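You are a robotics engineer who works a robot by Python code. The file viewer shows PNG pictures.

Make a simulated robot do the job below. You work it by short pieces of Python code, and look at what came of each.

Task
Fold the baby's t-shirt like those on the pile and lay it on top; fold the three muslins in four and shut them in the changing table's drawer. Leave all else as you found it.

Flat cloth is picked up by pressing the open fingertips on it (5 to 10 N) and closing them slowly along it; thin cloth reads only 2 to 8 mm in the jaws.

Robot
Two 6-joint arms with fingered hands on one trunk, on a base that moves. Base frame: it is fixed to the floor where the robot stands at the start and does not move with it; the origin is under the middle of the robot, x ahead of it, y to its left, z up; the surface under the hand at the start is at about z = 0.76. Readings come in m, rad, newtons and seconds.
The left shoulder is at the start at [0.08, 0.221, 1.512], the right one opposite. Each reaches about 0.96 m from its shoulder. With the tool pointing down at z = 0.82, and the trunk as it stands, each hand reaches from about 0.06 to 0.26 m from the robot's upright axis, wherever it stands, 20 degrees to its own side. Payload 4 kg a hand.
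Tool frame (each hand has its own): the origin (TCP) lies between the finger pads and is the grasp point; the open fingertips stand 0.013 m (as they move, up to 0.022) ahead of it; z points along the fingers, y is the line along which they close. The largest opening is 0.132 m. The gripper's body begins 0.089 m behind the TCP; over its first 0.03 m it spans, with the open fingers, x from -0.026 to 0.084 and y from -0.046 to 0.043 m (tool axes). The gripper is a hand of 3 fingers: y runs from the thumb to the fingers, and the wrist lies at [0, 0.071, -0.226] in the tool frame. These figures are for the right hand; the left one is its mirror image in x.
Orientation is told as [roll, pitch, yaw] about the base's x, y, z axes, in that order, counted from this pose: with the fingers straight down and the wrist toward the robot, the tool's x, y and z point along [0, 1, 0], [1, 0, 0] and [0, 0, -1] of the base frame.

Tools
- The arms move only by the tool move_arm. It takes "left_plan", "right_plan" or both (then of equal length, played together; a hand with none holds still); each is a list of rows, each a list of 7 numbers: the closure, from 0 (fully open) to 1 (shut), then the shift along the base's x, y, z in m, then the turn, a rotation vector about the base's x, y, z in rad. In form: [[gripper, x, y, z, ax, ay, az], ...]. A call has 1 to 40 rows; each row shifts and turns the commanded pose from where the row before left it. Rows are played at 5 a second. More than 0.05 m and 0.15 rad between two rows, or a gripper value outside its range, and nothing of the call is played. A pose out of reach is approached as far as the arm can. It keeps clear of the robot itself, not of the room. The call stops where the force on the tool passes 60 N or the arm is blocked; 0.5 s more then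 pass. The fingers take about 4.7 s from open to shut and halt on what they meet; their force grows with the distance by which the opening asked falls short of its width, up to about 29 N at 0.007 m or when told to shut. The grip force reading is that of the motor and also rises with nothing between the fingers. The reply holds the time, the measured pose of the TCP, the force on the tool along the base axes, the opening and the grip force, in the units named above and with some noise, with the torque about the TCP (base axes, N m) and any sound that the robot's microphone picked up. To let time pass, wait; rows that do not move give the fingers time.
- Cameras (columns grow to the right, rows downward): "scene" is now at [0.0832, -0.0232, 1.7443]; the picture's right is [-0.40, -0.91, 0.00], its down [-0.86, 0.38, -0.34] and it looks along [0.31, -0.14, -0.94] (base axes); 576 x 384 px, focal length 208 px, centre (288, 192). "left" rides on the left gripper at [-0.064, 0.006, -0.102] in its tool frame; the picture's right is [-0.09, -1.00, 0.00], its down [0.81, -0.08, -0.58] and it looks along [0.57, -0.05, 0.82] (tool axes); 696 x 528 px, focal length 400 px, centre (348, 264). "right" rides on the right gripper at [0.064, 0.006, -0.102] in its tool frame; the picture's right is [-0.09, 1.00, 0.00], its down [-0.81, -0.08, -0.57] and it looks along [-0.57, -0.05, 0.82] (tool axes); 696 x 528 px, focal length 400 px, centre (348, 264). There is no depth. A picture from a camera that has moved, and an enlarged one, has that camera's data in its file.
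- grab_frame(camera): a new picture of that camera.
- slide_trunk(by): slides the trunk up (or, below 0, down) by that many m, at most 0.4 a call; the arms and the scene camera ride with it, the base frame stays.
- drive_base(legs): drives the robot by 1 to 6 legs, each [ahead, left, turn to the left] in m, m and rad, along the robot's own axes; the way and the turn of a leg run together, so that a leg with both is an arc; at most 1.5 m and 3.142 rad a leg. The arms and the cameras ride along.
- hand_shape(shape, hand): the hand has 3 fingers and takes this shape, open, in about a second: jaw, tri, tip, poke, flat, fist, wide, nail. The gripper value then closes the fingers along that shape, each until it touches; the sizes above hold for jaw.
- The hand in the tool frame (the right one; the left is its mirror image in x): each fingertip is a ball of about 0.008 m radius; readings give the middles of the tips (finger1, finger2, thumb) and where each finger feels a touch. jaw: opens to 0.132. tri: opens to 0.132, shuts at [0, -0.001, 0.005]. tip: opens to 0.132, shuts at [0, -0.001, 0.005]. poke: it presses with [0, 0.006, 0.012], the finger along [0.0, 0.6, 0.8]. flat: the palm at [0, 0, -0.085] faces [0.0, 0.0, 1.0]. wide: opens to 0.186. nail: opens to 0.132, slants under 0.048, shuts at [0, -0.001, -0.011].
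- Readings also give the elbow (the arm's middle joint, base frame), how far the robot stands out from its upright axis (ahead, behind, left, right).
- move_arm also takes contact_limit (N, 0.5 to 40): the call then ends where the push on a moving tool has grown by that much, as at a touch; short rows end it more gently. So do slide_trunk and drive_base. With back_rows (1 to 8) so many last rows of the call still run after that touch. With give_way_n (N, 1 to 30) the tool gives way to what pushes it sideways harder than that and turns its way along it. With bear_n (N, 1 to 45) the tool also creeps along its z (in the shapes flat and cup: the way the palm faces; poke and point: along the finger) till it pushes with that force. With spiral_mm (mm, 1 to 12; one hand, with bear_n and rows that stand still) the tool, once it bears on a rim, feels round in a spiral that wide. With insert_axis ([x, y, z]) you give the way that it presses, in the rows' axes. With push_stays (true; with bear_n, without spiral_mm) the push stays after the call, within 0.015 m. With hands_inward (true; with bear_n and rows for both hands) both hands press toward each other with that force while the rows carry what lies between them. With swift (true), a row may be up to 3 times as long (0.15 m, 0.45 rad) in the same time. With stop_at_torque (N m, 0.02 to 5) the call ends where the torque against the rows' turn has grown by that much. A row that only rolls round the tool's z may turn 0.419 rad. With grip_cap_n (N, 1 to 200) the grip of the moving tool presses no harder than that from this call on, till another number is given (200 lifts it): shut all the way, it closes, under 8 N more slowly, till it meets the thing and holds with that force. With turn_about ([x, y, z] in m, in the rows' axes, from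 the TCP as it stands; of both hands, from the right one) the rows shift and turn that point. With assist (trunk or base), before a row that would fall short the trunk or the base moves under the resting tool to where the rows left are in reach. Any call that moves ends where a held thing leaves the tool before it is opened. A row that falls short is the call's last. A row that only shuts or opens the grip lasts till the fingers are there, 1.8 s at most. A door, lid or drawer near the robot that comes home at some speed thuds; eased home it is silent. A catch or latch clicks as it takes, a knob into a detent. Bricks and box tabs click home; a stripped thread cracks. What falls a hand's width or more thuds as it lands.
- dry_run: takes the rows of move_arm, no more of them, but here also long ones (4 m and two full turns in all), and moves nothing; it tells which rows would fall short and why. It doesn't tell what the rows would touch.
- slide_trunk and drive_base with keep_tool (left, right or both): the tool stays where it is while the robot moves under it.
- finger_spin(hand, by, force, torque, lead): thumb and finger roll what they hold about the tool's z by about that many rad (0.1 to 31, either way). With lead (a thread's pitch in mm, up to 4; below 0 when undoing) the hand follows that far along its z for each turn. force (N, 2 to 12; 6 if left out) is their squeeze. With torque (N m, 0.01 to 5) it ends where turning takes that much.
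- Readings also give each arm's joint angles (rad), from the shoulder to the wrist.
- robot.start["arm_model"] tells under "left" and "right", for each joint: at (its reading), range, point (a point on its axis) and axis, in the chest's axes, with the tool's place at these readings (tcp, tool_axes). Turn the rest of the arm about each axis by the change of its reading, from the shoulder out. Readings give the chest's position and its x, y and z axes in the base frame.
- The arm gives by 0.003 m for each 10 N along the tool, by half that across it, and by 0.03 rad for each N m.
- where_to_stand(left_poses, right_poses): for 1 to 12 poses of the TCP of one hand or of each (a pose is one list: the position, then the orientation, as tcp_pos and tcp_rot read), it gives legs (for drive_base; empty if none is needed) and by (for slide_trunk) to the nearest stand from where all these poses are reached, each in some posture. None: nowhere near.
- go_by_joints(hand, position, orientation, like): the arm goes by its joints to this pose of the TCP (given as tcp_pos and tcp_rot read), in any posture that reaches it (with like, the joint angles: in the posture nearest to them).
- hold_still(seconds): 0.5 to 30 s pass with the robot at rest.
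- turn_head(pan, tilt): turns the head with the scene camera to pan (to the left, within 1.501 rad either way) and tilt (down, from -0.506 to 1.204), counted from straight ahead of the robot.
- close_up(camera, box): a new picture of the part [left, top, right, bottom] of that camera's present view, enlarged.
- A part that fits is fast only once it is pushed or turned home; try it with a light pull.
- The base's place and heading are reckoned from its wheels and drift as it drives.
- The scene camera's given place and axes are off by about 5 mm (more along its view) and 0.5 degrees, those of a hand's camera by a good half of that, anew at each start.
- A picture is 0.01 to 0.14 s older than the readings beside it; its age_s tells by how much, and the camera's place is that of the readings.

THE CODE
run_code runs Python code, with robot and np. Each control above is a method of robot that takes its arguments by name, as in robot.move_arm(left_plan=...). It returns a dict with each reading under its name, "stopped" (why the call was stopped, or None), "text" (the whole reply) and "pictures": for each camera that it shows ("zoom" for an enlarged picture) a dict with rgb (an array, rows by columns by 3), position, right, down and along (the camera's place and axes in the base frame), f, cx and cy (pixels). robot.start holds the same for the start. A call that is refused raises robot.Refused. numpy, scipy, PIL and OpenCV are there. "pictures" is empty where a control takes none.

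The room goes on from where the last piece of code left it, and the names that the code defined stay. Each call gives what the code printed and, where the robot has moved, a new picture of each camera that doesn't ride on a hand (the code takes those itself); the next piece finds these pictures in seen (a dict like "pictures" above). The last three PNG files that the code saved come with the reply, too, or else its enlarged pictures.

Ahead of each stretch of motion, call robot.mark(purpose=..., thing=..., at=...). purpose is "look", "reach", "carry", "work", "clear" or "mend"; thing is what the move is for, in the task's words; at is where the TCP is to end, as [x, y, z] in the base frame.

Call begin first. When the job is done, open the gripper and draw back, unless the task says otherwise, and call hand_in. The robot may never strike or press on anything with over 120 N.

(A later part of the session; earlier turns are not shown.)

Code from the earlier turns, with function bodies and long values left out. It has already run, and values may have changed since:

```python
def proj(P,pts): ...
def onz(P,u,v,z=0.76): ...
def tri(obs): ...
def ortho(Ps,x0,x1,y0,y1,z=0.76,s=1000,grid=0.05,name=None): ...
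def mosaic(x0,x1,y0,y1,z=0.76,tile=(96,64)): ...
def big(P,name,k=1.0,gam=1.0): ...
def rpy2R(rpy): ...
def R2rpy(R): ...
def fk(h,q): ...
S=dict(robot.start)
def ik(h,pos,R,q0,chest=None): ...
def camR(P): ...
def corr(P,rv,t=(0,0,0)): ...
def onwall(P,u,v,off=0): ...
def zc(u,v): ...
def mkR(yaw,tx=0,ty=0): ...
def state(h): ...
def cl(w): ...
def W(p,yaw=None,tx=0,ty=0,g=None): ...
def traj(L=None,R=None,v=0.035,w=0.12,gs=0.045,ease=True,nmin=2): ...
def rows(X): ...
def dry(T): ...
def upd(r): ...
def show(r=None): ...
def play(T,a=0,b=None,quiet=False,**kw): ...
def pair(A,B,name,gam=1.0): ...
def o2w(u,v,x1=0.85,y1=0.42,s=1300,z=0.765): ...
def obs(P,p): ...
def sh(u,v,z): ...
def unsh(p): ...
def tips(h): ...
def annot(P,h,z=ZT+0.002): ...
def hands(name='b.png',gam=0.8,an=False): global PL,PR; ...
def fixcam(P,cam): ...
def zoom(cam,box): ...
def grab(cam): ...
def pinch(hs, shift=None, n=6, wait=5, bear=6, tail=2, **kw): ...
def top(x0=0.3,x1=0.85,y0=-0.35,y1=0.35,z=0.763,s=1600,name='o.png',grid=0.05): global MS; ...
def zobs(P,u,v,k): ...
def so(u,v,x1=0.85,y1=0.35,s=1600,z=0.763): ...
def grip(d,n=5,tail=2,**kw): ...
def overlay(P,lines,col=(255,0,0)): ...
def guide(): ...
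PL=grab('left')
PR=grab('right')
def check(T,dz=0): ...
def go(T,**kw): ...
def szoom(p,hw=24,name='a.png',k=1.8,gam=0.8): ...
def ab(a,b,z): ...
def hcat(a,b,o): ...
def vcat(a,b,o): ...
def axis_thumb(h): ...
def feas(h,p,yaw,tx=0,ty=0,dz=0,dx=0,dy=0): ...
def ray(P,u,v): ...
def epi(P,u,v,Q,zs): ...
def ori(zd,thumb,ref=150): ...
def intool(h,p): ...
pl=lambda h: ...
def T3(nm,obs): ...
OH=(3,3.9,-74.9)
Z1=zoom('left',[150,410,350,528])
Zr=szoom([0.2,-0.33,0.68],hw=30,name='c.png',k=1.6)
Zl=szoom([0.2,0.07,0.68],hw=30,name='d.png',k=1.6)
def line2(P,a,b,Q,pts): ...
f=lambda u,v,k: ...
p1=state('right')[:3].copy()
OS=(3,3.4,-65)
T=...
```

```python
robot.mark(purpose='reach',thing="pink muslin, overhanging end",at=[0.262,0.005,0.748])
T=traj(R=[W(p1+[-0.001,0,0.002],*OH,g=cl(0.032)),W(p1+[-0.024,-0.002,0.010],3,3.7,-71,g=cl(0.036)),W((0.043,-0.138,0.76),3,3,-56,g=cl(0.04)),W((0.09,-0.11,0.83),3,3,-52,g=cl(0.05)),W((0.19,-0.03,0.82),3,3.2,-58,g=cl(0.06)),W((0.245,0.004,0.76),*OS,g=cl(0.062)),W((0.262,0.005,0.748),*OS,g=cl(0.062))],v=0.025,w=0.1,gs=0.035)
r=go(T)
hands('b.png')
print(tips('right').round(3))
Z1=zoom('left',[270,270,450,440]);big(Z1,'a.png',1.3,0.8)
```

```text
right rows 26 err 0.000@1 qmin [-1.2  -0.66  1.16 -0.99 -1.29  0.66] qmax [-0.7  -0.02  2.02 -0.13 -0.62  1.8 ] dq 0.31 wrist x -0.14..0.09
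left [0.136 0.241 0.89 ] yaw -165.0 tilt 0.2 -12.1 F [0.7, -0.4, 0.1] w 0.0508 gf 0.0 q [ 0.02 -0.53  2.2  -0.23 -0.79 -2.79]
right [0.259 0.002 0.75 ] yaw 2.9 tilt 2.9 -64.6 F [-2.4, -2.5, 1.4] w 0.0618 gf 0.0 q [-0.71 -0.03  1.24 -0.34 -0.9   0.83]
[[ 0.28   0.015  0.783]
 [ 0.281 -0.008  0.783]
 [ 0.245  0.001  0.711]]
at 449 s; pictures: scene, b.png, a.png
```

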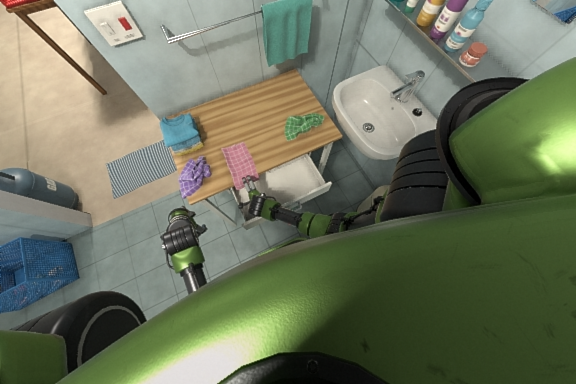

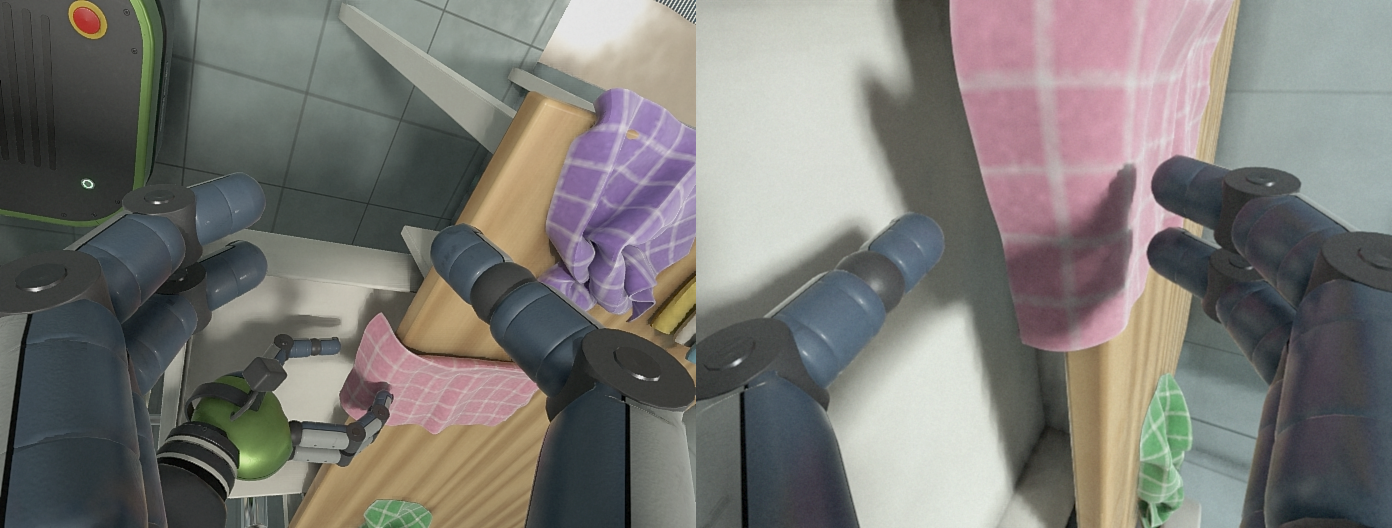

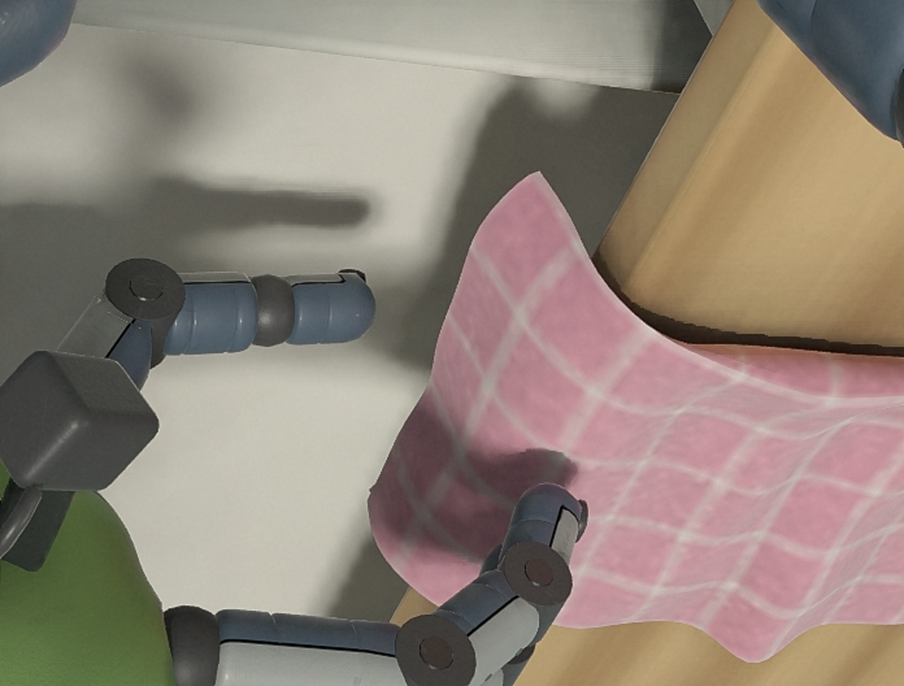

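```python
m1=T3('3rd line',[(PR,981-696,172),zobs(Z1,448,313,1.3)]);m2=T3('2nd line',[(PR,1001-696,240),zobs(Z1,432,375,1.3)]);m=(m1+m2)/2;print(m)
assert abs(m[0]-0.266)<0.01 and abs(m[2]-0.73)<0.01
yc=float(m[1])
robot.mark(purpose='work',thing="pink muslin, grip both layers of its end",at=[0.267,yc,0.754])
T=traj(R=[W((0.278,yc,0.748),*OS,g=cl(0.062)),W((0.290,yc,0.751),*OS,g=cl(0.061))],v=0.012)
r=go(T,contact_limit=4);print(tips('right').round(3))
hands('b.png')
```

```text
3rd line [0.267 0.017 0.723] [0.001 0.001]
2nd line [ 0.275 -0.013  0.72 ] [0. 0.]
[0.271 0.002 0.721]
right rows 5 err 0.000@1 qmin [-0.71 -0.03  1.17 -0.34 -0.89  0.76] qmax [-0.65  0.03  1.24 -0.32 -0.86  0.83] dq 0.02 wrist x 0.09..0.12
left [0.136 0.241 0.89 ] yaw -165.0 tilt 0.2 -12.1 F [1.0, -0.5, 0.3] w 0.0508 gf 0.1 q [ 0.02 -0.53  2.2  -0.23 -0.79 -2.79]
right [0.29  0.002 0.751] yaw 3.3 tilt 3.6 -65.1 F [-2.6, -2.8, 1.2] w 0.0612 gf 0.1 q [-0.65  0.03  1.18 -0.32 -0.86  0.76]
[[ 0.31   0.015  0.784]
 [ 0.311 -0.01   0.784]
 [ 0.276  0.001  0.713]]
at 451 s; pictures: scene, b.png
```

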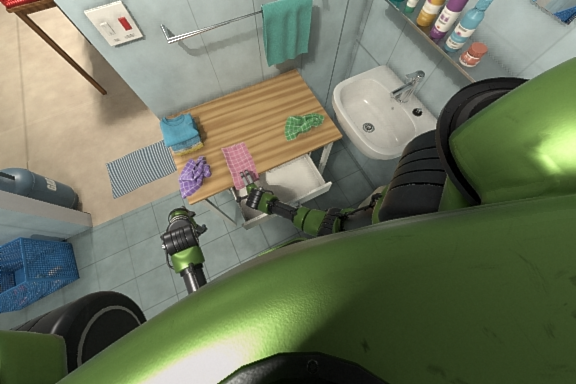

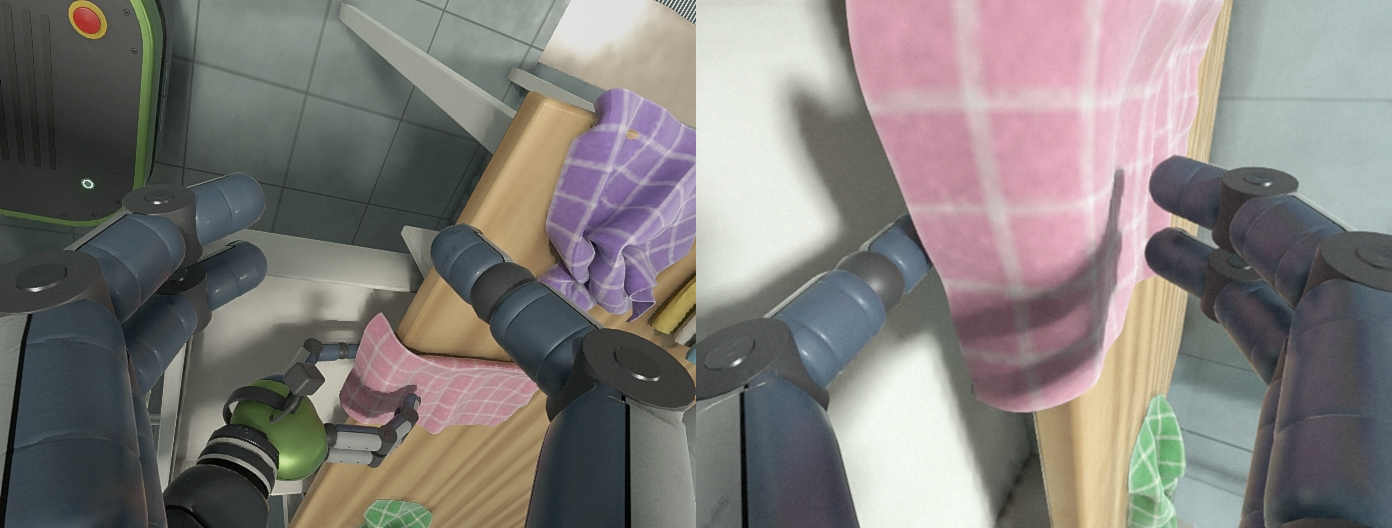

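```python
T=traj(R=[W((0.299,yc,0.747),*OS,g=cl(0.061)),W((0.289,yc,0.7535),*OS,g=cl(0.05)),W((0.278,yc,0.759),*OS,g=cl(0.035)),W((0.269,yc,0.760),*OS,g=cl(0.015)),W((0.266,yc,0.759),*OS,g=1.0)],v=0.008,gs=0.035)
r=go(T,grip_cap_n=12)
r=grip({'right':1.0},n=1,tail=1);print(S['right_fingertips'])
hands('b.png')
Z2=zoom('right',[240,100,480,300]);big(Z2,'a.png',1.2,0.7)
```

```text
right rows 17 err 0.000@1 qmin [-0.69 -0.03  1.13 -0.33 -0.91  0.75] qmax [-0.64  0.06  1.27 -0.32 -0.84  0.8 ] dq 0.03 wrist x 0.09..0.12
left [0.136 0.241 0.89 ] yaw -165.0 tilt 0.2 -12.1 F [1.0, -0.4, 0.1] w 0.0508 gf 0.0 q [ 0.02 -0.53  2.2  -0.23 -0.79 -2.79]
right [0.266 0.002 0.759] yaw 2.6 tilt 3.3 -65.4 F [-2.0, -2.3, 2.3] w 0.0041 gf 12.2 q [-0.7  -0.04  1.27 -0.33 -0.9   0.82]
left [0.136 0.241 0.89 ] yaw -165.0 tilt 0.2 -12.1 F [1.0, -0.6, 0.5] w 0.0508 gf 0.1 q [ 0.02 -0.53  2.2  -0.23 -0.79 -2.79]
right [0.266 0.002 0.759] yaw 2.6 tilt 3.3 -65.4 F [-2.0, -2.1, 1.7] w 0.0041 gf 11.9 q [-0.7  -0.04  1.27 -0.33 -0.9   0.81]
[[0.0115, 0.0064, 0.0033], [-0.0119, 0.0076, 0.0047], [0.0004, -0.0054, 0.0022]]
at 456 s; pictures: scene, b.png, a.png
```

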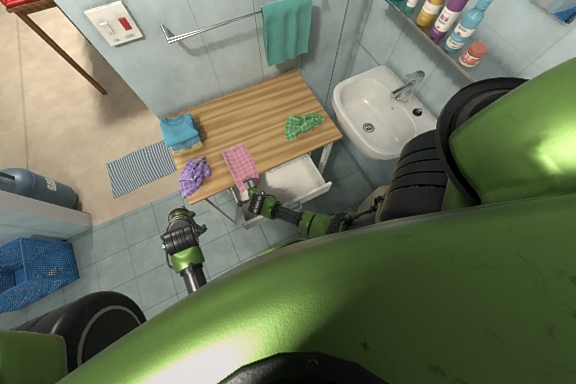

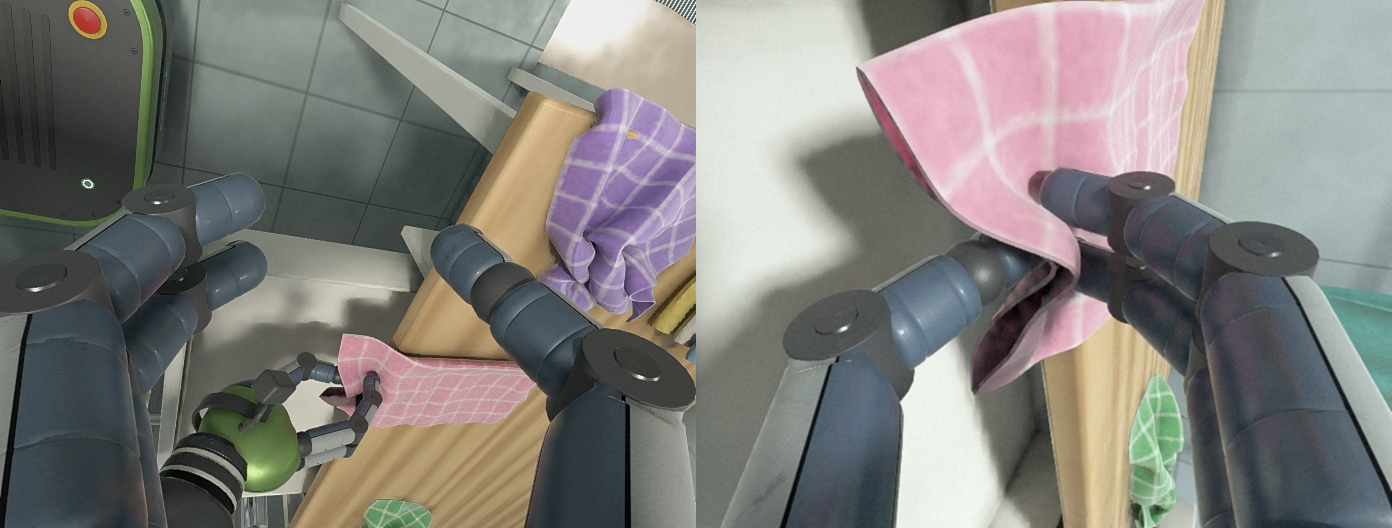

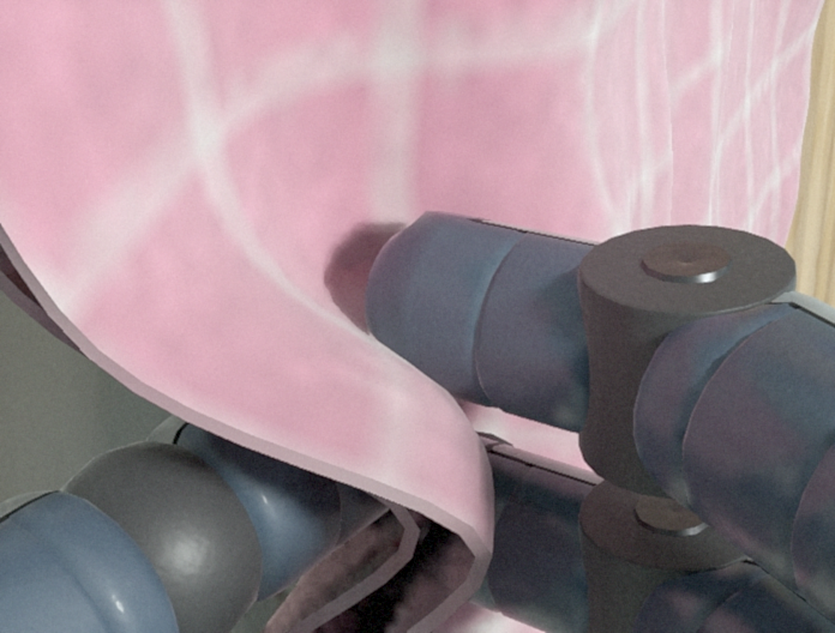

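```python
robot.mark(purpose='carry',thing="pink muslin, into the drawer",at=[0.193,-0.085,0.905])
T=traj(R=[W((0.245,0.0,0.81),5,3,-55),W((0.215,-0.02,0.89),25,8,-35),W((0.195,-0.055,0.925),60,18,-15),W((0.193,-0.085,0.905),93,27,1.5)],v=0.025,w=0.1)
ok=check(T);dry(T)
```

```text
right rows 24 err 0.031@15 qmin [-0.7  -0.08  1.27 -0.33 -2.01 -1.44] qmax [-0.26  0.01  1.95 -0.1  -0.9   0.81] dq 0.16 wrist x 0.09..0.20
right hand would fall short: row 11, 12, 13, 14 (row 11: joint 5 at its end (1 is at the shoulder); short by 0.01 m and 0.087 rad; another posture of the arm reaches the last pose; with assist the robot looks for a place from which the rows are in reach)
right fingertips at the last pose, as now bent (base frame): [[0.181, -0.078, 0.905], [0.205, -0.076, 0.905], [0.194, -0.09, 0.901]]
at 456 s; pictures: scene
```

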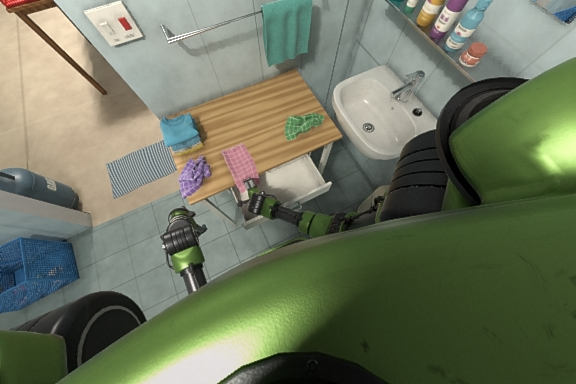

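```python
T=traj(R=[W((0.245,0.0,0.81),8,4,-58),W((0.215,-0.02,0.88),32,14,-46),W((0.195,-0.055,0.91),65,25,-25),W((0.193,-0.085,0.905),93,30,1.5)],v=0.025,w=0.1)
dry(T);r=go(T)
r=robot.hold_still(seconds=0.6);upd(r)
hands('b.png')
Zs=szoom([0.19,-0.06,0.78],hw=36,name='c.png',k=1.6)
```

```text
every row is in reach
right fingertips at the last pose, as now bent (base frame): [[0.181, -0.078, 0.905], [0.205, -0.077, 0.905], [0.194, -0.089, 0.9]]
right rows 24 err 0.000@3 qmin [-0.7  -0.17  1.27 -0.33 -1.91 -1.45] qmax [-0.23 -0.    2.03 -0.18 -0.9   0.81] dq 0.14 wrist x 0.09..0.20
left [0.136 0.241 0.89 ] yaw -165.0 tilt 0.2 -12.1 F [1.0, -0.5, 0.2] w 0.0508 gf 0.1 q [ 0.02 -0.53  2.2  -0.23 -0.79 -2.79]
right [ 0.194 -0.085  0.905] yaw 92.8 tilt 29.6 1.4 F [-3.2, 1.4, -0.3] w 0.0041 gf 11.3 q [-0.24 -0.01  1.89 -0.19 -1.91 -1.44]
at 464 s; pictures: scene, b.png, c.png
```

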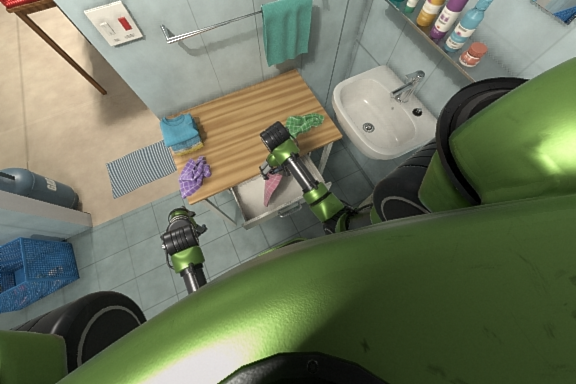

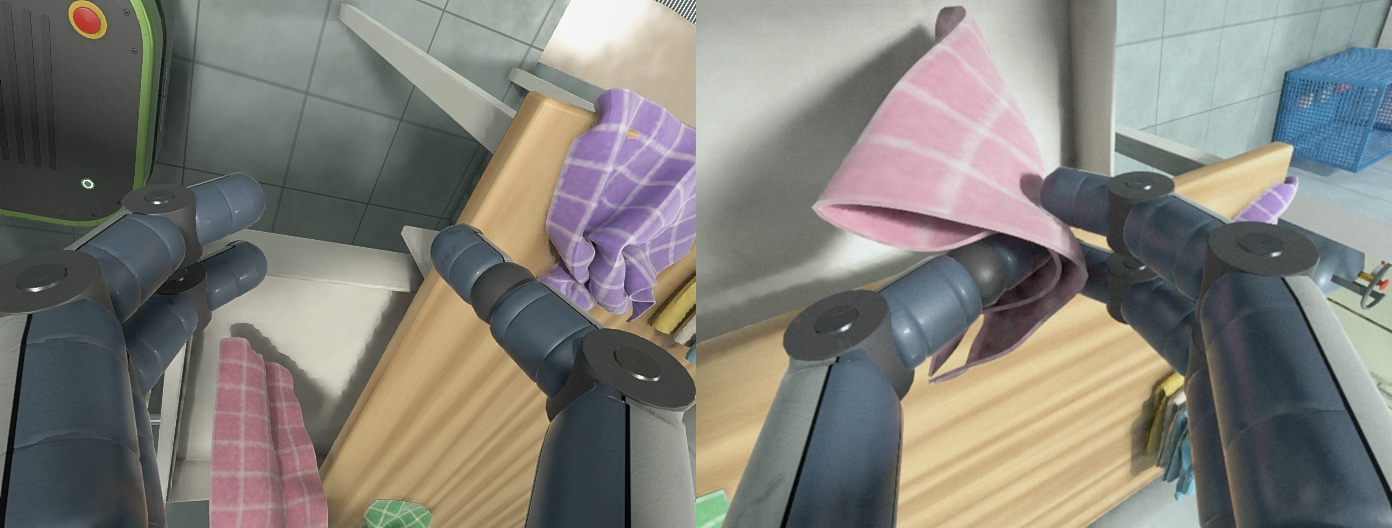

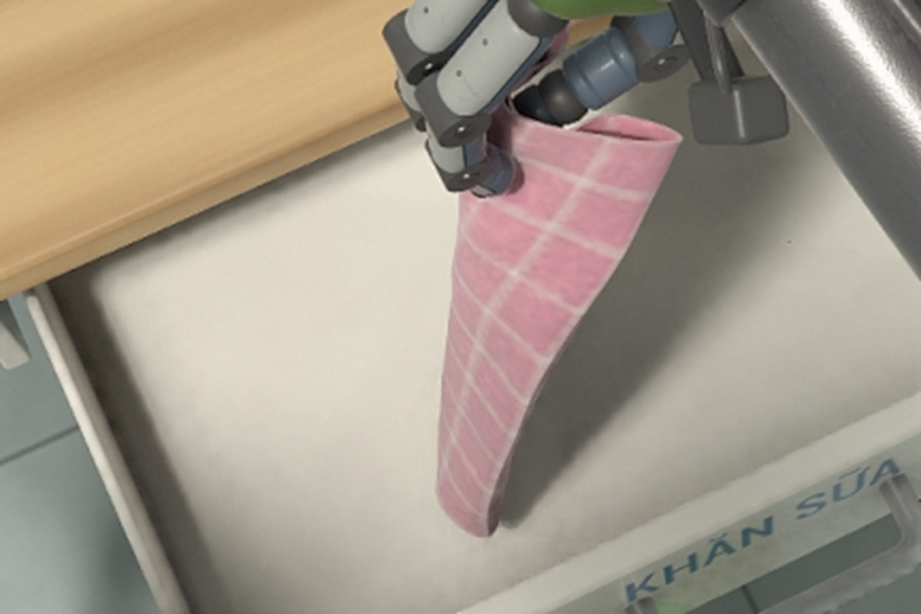

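```python
Z1=zoom('left',[190,315,350,436]);big(Z1,'a.png',1.2,0.8)
b1=T3('near bottom',[(PL,221,340),zobs(Zs,490,535,1.6),(PR,948-696,8)])
for uv in ((245,339),(263,357),(270,362),(290,378)):
    print(uv,onz(PL,*uv,b1[2]).round(3))
```

```text
near bottom [ 0.137 -0.037  0.685] [0.002 0.005 0.003]
(245, 339) [ 0.16  -0.029  0.685]
(263, 357) [ 0.186 -0.056  0.685]
(270, 362) [ 0.195 -0.064  0.685]
(290, 378) [ 0.227 -0.091  0.685]
at 464 s; pictures: a.png
```

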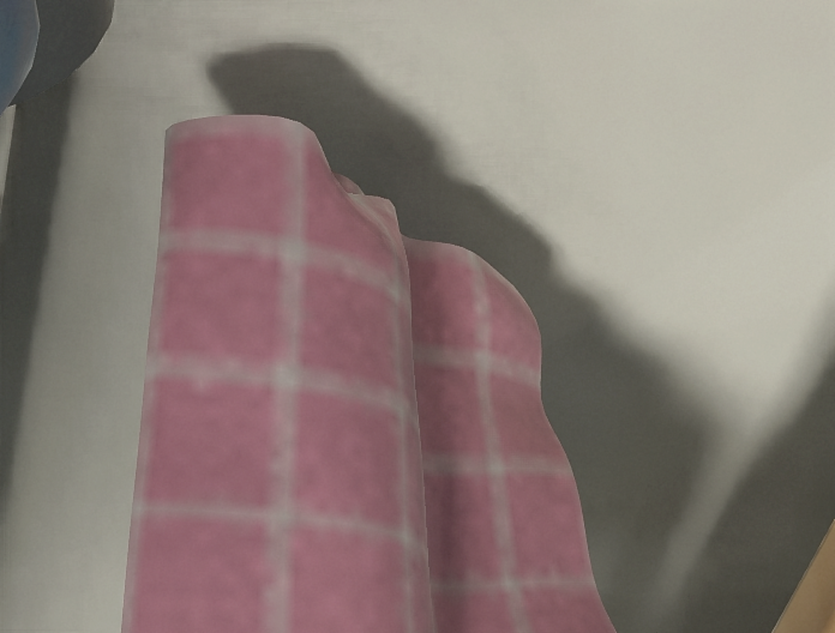

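```python
robot.mark(purpose='work',thing="pink muslin, lay its lower half in the drawer",at=[0.194,0.03,0.745])
T=traj(R=[W((0.203,-0.15,0.90),102,28,3),W((0.203,-0.145,0.872),104,27,3),W((0.202,-0.105,0.83),102,24,2),W((0.199,-0.04,0.78),97,20,1),W((0.195,0.02,0.748),93,18,1)],v=0.02,w=0.1)
dry(T);r=go(T)
hands('b.png')
top(0.08,0.34,-0.2,0.12,0.657,2800,'o.png')
```

```text
every row is in reach
right fingertips at the last pose, as now bent (base frame): [[0.182, 0.027, 0.746], [0.206, 0.029, 0.746], [0.195, 0.016, 0.745]]
right rows 18 err 0.000@0 qmin [-0.59 -0.03  1.22 -0.34 -1.91 -1.75] qmax [-0.08  0.18  1.89 -0.19 -1.6  -1.02] dq 0.09 wrist x 0.19..0.20
left [0.136 0.241 0.89 ] yaw -165.0 tilt 0.2 -12.1 F [1.0, -0.8, 0.3] w 0.0508 gf 0.1 q [ 0.02 -0.53  2.2  -0.23 -0.79 -2.79]
right [0.195 0.02  0.748] yaw 93.2 tilt 18.0 1.5 F [-2.3, 0.2, -0.4] w 0.0041 gf 12.1 q [-0.59  0.18  1.22 -0.33 -1.6  -1.02]
at 469 s; pictures: scene, b.png, o.png
```

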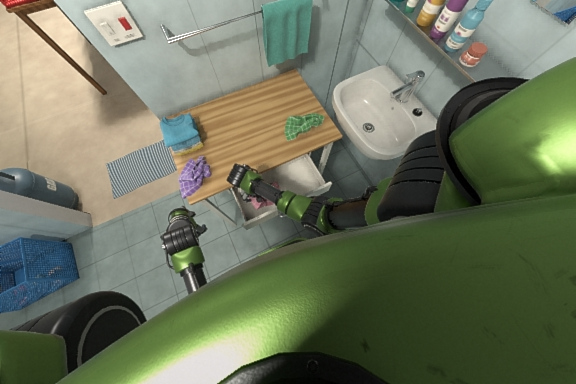

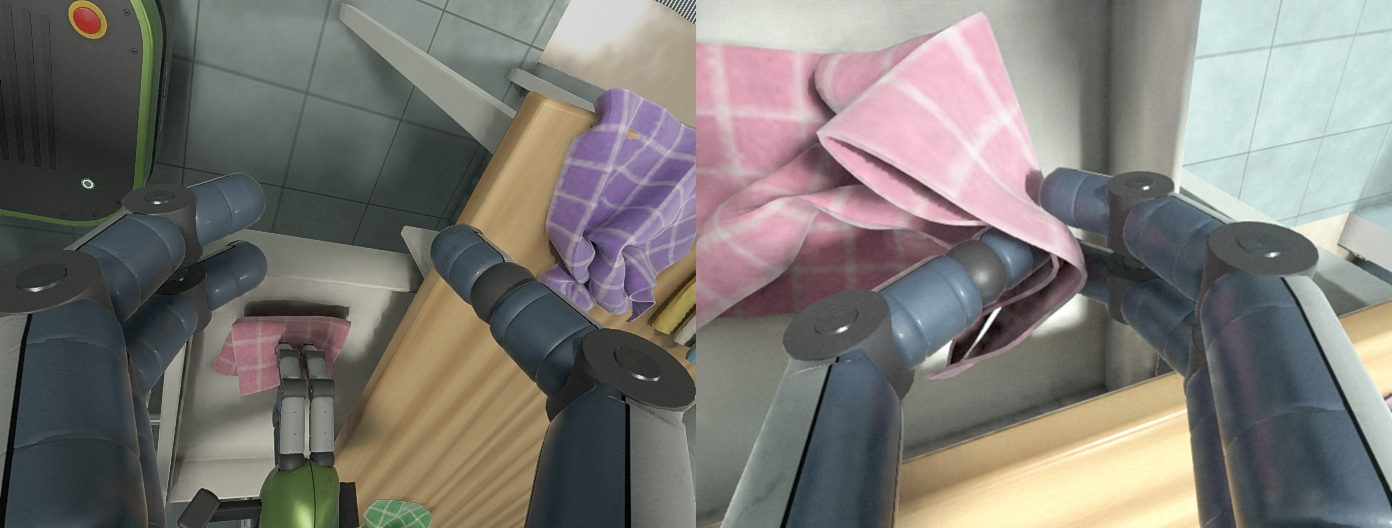

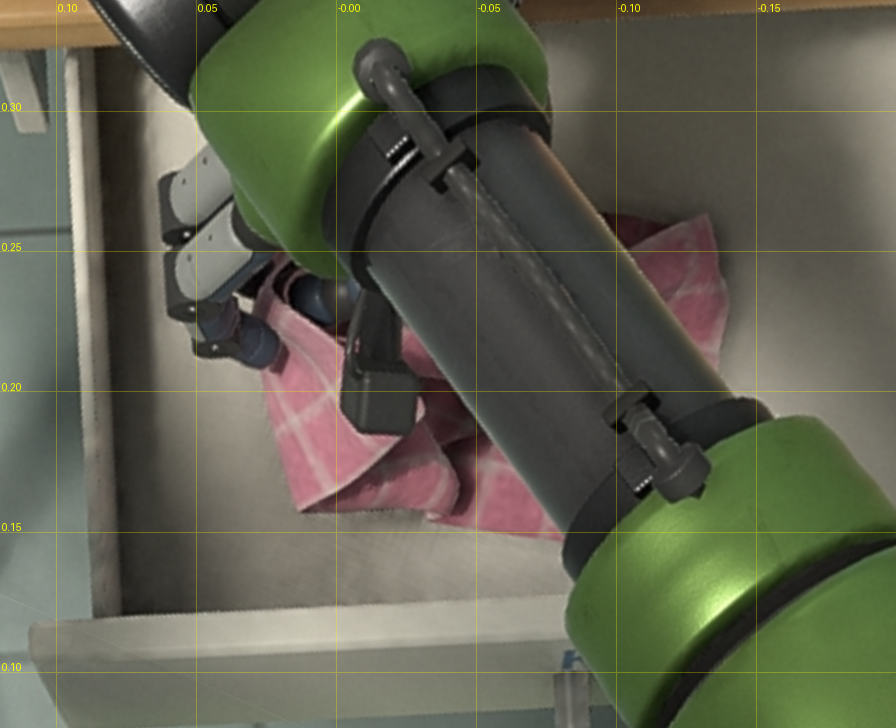

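```python
Z2=zoom('right',[0,20,320,340]);big(Z2,'a.png',1.3,0.8)
Z1=zoom('left',[195,295,375,432]);big(Z1,'d.png',1.3,0.8)
Zs=szoom([0.2,-0.12,0.66],hw=22,name='c.png',k=1.6)
```

```text
at 469 s; pictures: a.png, d.png, c.png
```

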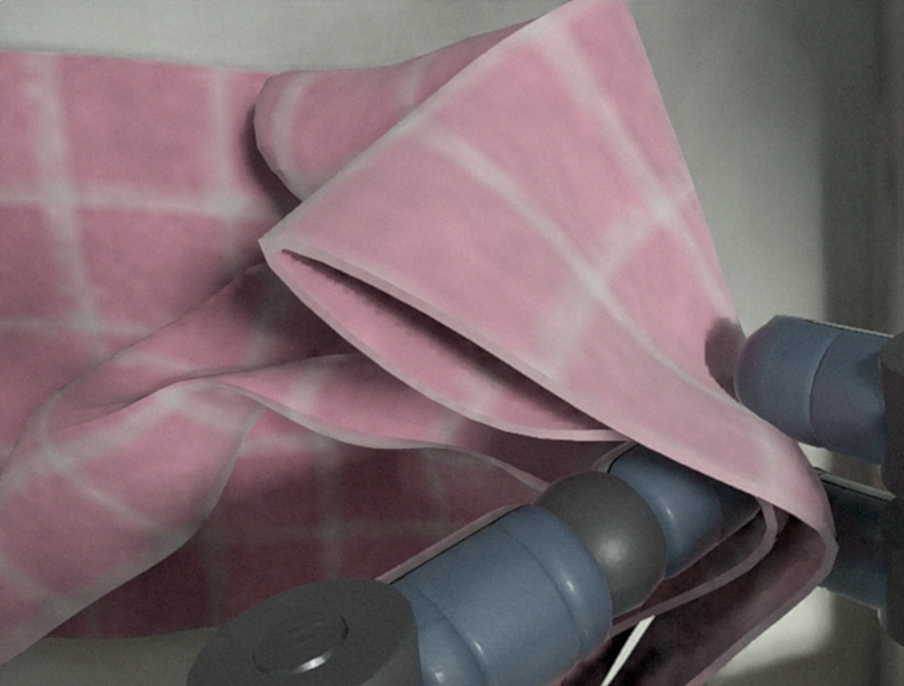

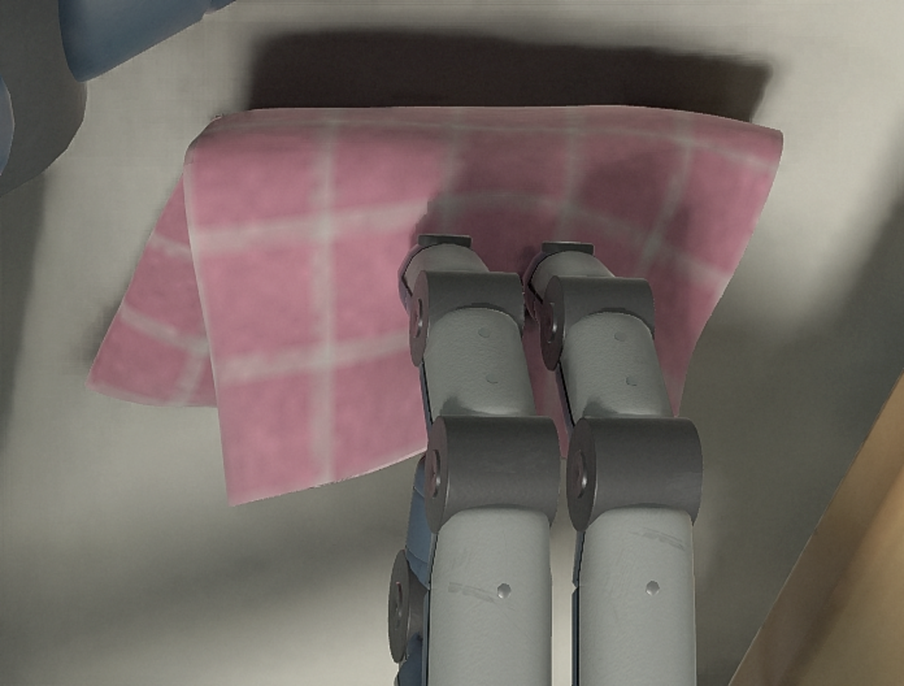

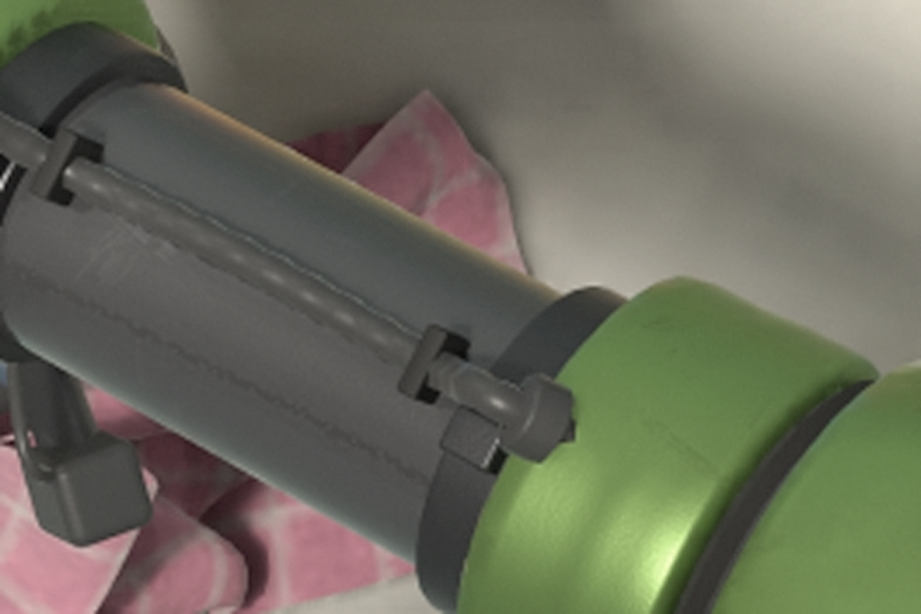

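```python
robot.mark(purpose='work',thing="pink muslin, draw it taut in the drawer",at=[0.192,0.06,0.757])
T=traj(R=[W((0.192,0.06,0.757),93,8,0.5)],v=0.015,w=0.06)
r=go(T)
hands('b.png')
top(0.08,0.34,-0.2,0.12,0.657,2800,'o.png')
```

```text
right rows 5 err 0.000@3 qmin [-0.73  0.18  1.05 -0.43 -1.72 -1.03] qmax [-0.58  0.32  1.21 -0.32 -1.6  -0.88] dq 0.05 wrist x 0.19..0.20
left [0.136 0.241 0.89 ] yaw -165.0 tilt 0.2 -12.1 F [0.9, -0.5, 0.4] w 0.0508 gf 0.1 q [ 0.02 -0.53  2.2  -0.23 -0.79 -2.79]
right [0.192 0.06  0.757] yaw 93.2 tilt 8.1 0.6 F [-1.2, -0.1, -0.1] w 0.0041 gf 12.3 q [-0.74  0.32  1.05 -0.43 -1.72 -0.89]
at 470 s; pictures: scene, b.png, o.png
```

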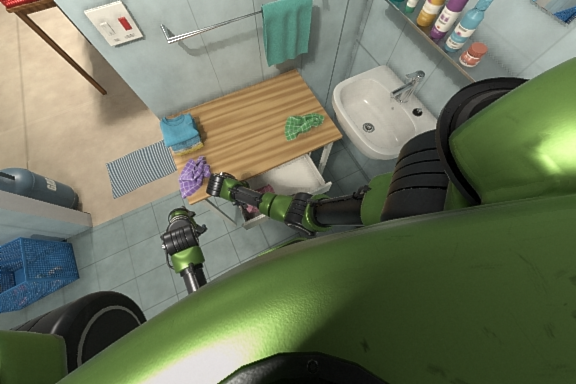

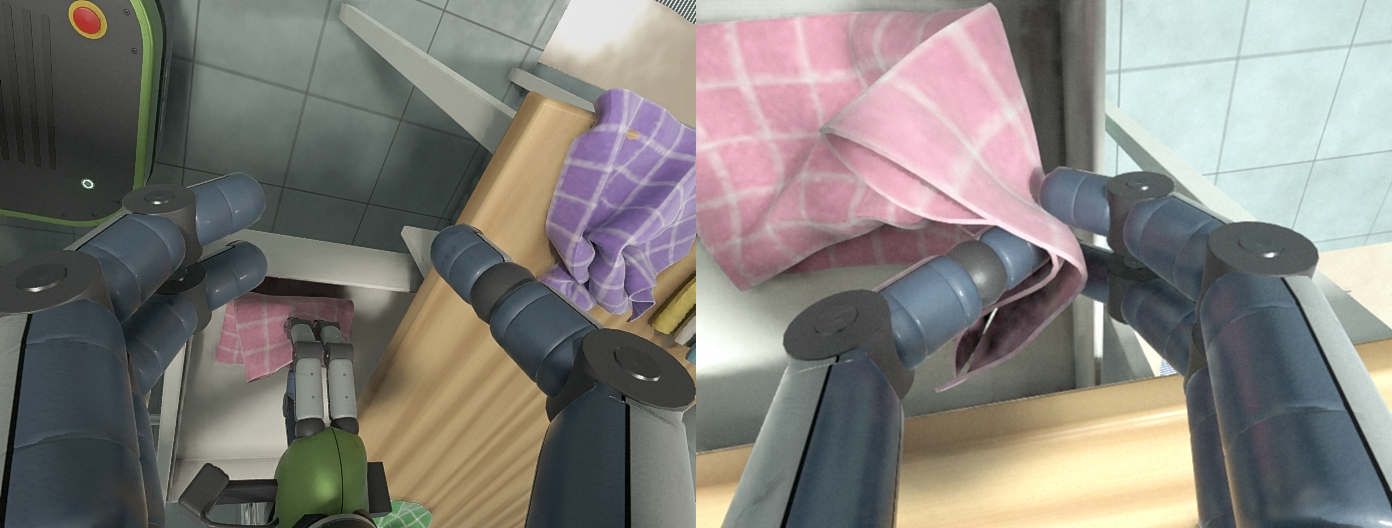

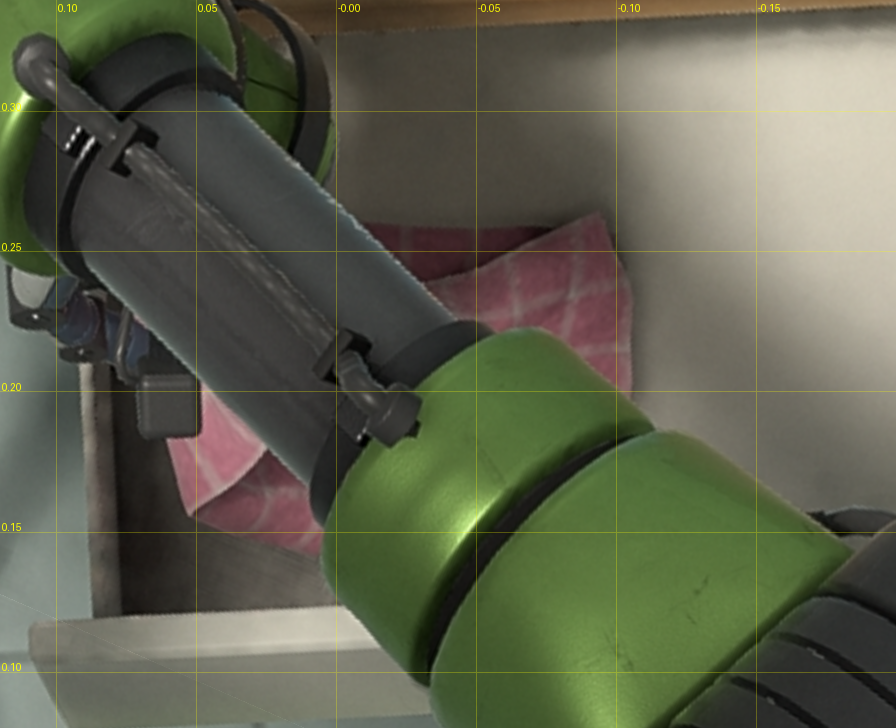

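```python
robot.mark(purpose='work',thing="pink muslin, second fold",at=[0.2,-0.063,0.698])
T=traj(R=[W((0.195,0.018,0.757),93,20,1),W((0.198,-0.032,0.732),93,34,2),W((0.20,-0.063,0.699),93,42,2)],v=0.018,w=0.08)
r=go(T)
hands('b.png')
top(0.08,0.34,-0.2,0.12,0.665,2800,'o.png')
```

```text
right rows 11 err 0.000@9 qmin [-0.73  0.07  1.05 -0.43 -1.72 -1.48] qmax [-0.16  0.32  1.32  0.04 -1.2  -0.89] dq 0.08 wrist x 0.19..0.21
left [0.136 0.241 0.89 ] yaw -165.0 tilt 0.2 -12.1 F [0.9, -0.7, 0.3] w 0.0508 gf 0.0 q [ 0.02 -0.53  2.2  -0.23 -0.79 -2.79]
right [ 0.2   -0.064  0.699] yaw 93.0 tilt 42.0 1.6 F [-4.0, 1.0, 0.0] w 0.0043 gf 12.0 q [-0.17  0.08  1.13  0.04 -1.2  -1.47]
at 473 s; pictures: scene, b.png, o.png
```

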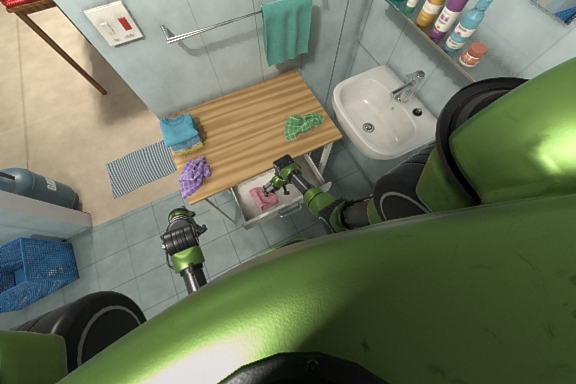

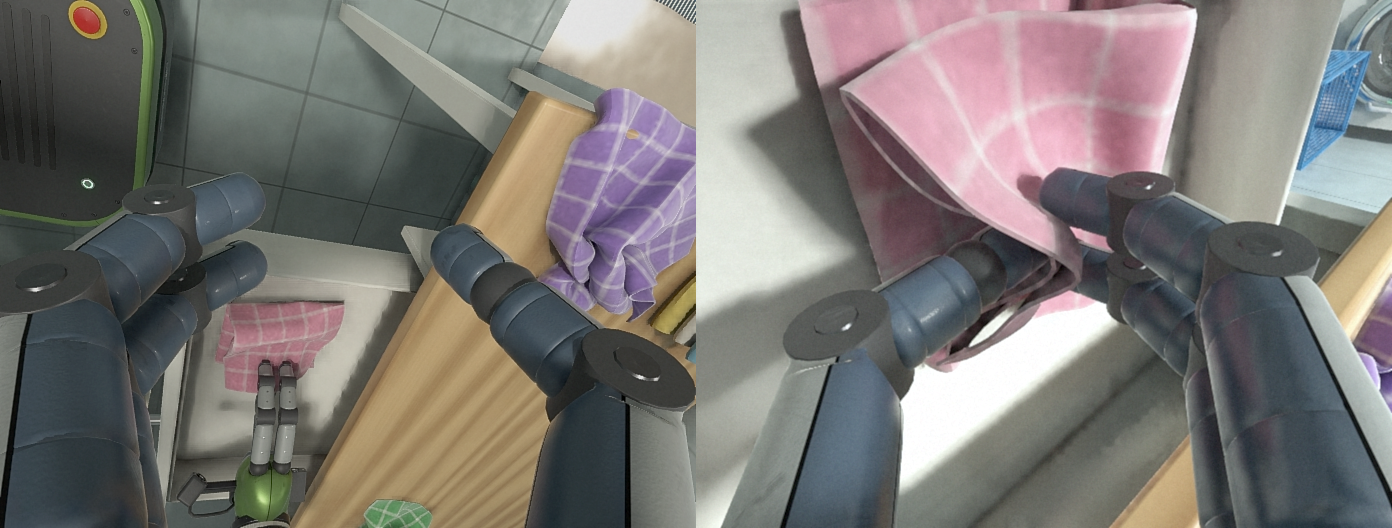

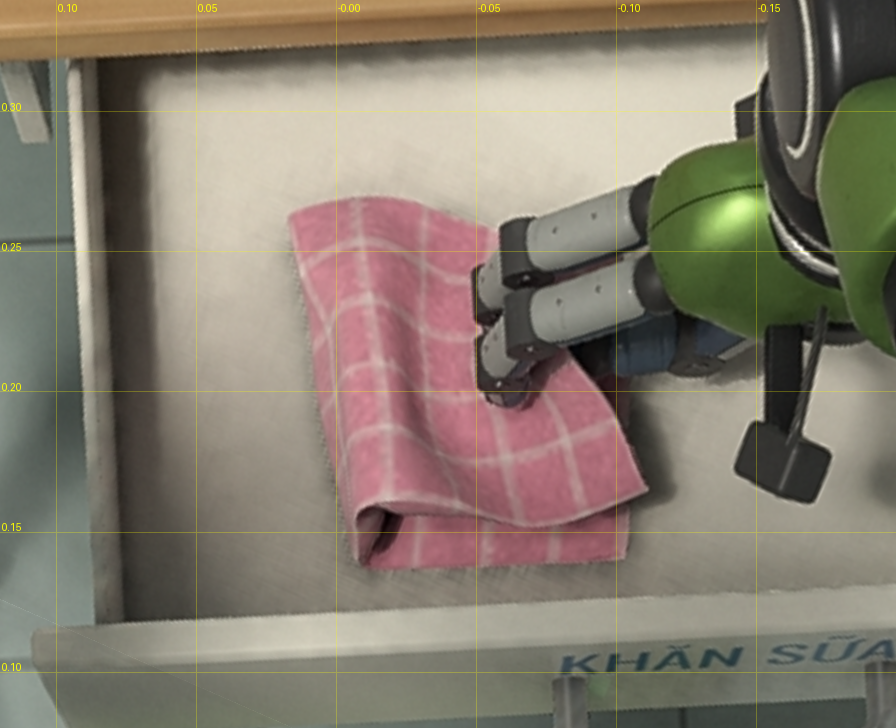

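```python
robot.mark(purpose='clear',thing="pink muslin",at=[0.197,-0.14,0.76])
T=traj(R=[W((0.196,-0.066,0.691),85,44,-3),W((0.196,-0.068,0.692),85,44,-3,g=cl(0.018)),W((0.196,-0.095,0.694),86,44,-3,g=cl(0.024)),W((0.197,-0.125,0.705),88,42,-2),W((0.198,-0.15,0.76),93,34,0)],v=0.015,w=0.07,gs=0.035)
r=go(T)
hands('b.png')
top(0.08,0.34,-0.2,0.12,0.665,2800,'o.png')
```

```text
right rows 17 err 0.000@1 qmin [-0.16 -0.03  1.11 -0.11 -1.42 -1.59] qmax [ 0.01  0.08  1.47  0.08 -1.17 -1.38] dq 0.07 wrist x 0.19..0.20
left [0.136 0.241 0.89 ] yaw -165.0 tilt 0.2 -12.1 F [0.8, -0.7, 0.0] w 0.0508 gf 0.1 q [ 0.02 -0.53  2.2  -0.23 -0.79 -2.79]
right [ 0.198 -0.15   0.759] yaw 92.7 tilt 34.4 0.1 F [-4.0, 0.6, -0.6] w 0.0226 gf 0.0 q [-0.01 -0.03  1.48 -0.1  -1.42 -1.58]
at 477 s; pictures: scene, b.png, o.png
```

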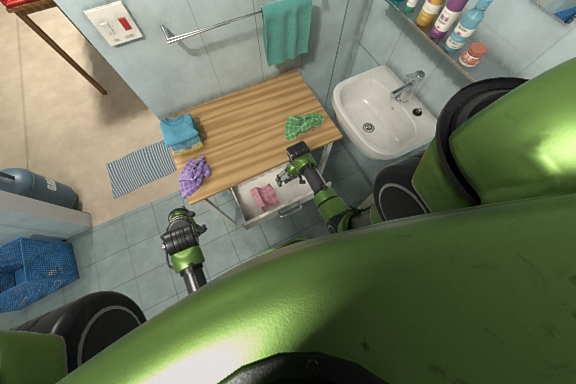

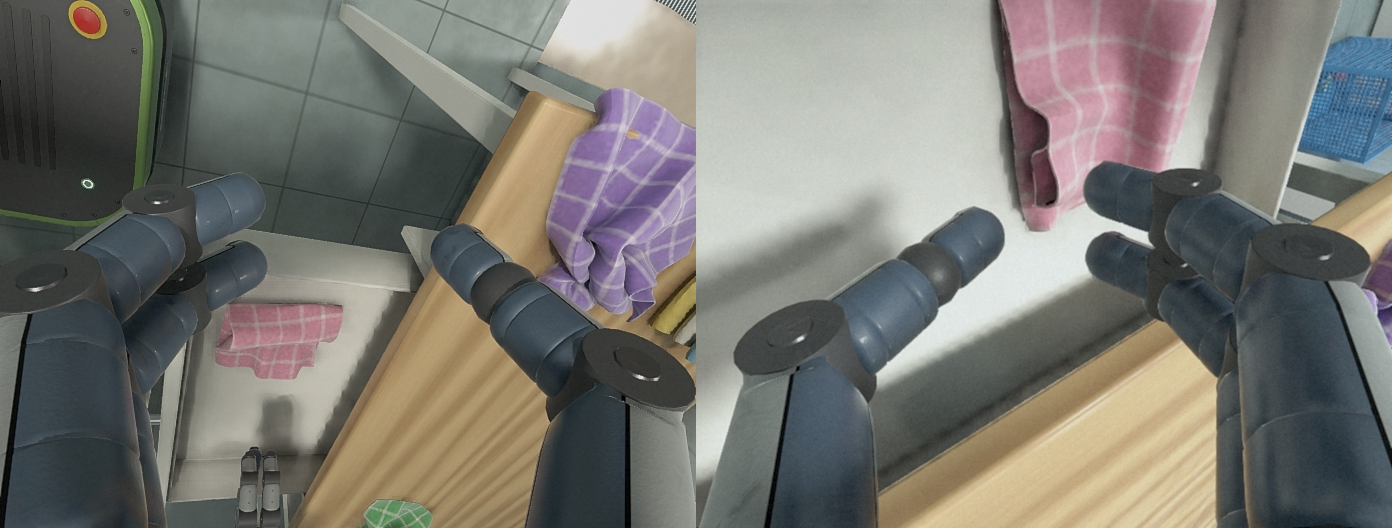

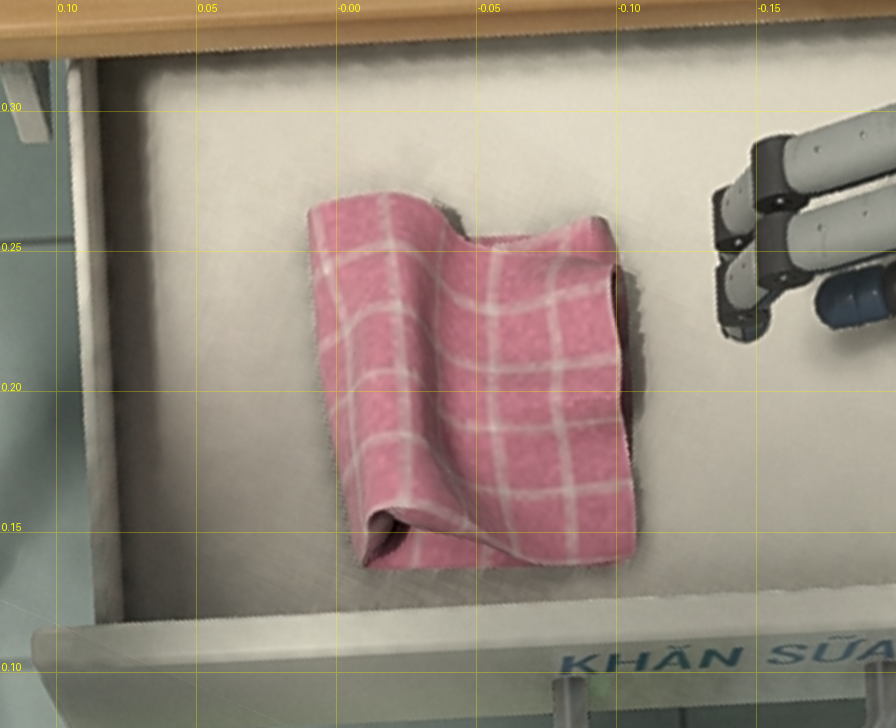

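```python
robot.mark(purpose='work',thing="pink muslin, flatten the fold and push it to the side",at=[0.197,0.025,0.675])
g=cl(0.008)
T=traj(R=[W((0.198,-0.085,0.745),93,15,0,g=g),W((0.198,-0.04,0.712),93,3,0,g=g),W((0.198,-0.022,0.695),93,0,0,g=g),W((0.197,-0.004,0.678),93,0,0,g=g)],v=0.018,w=0.1)
r=go(T)
hands('b.png')
top(0.08,0.34,-0.2,0.12,0.665,2800,'o.png')
```

```text
right rows 12 err 0.000@5 qmin [-0.68 -0.03  0.57 -0.56 -1.61 -1.59] qmax [-0.01  0.44  1.48 -0.1  -1.42 -0.76] dq 0.14 wrist x 0.19..0.20
left [0.136 0.241 0.89 ] yaw -165.0 tilt 0.2 -12.1 F [1.1, -0.5, 0.3] w 0.0508 gf 0.1 q [ 0.02 -0.53  2.2  -0.23 -0.79 -2.79]
right [ 0.197 -0.004  0.678] yaw 93.0 tilt -0.3 0.1 F [0.1, -0.8, 0.7] w 0.007 gf 0.1 q [-0.68  0.43  0.58 -0.55 -1.49 -0.76]
at 480 s; pictures: scene, b.png, o.png
```

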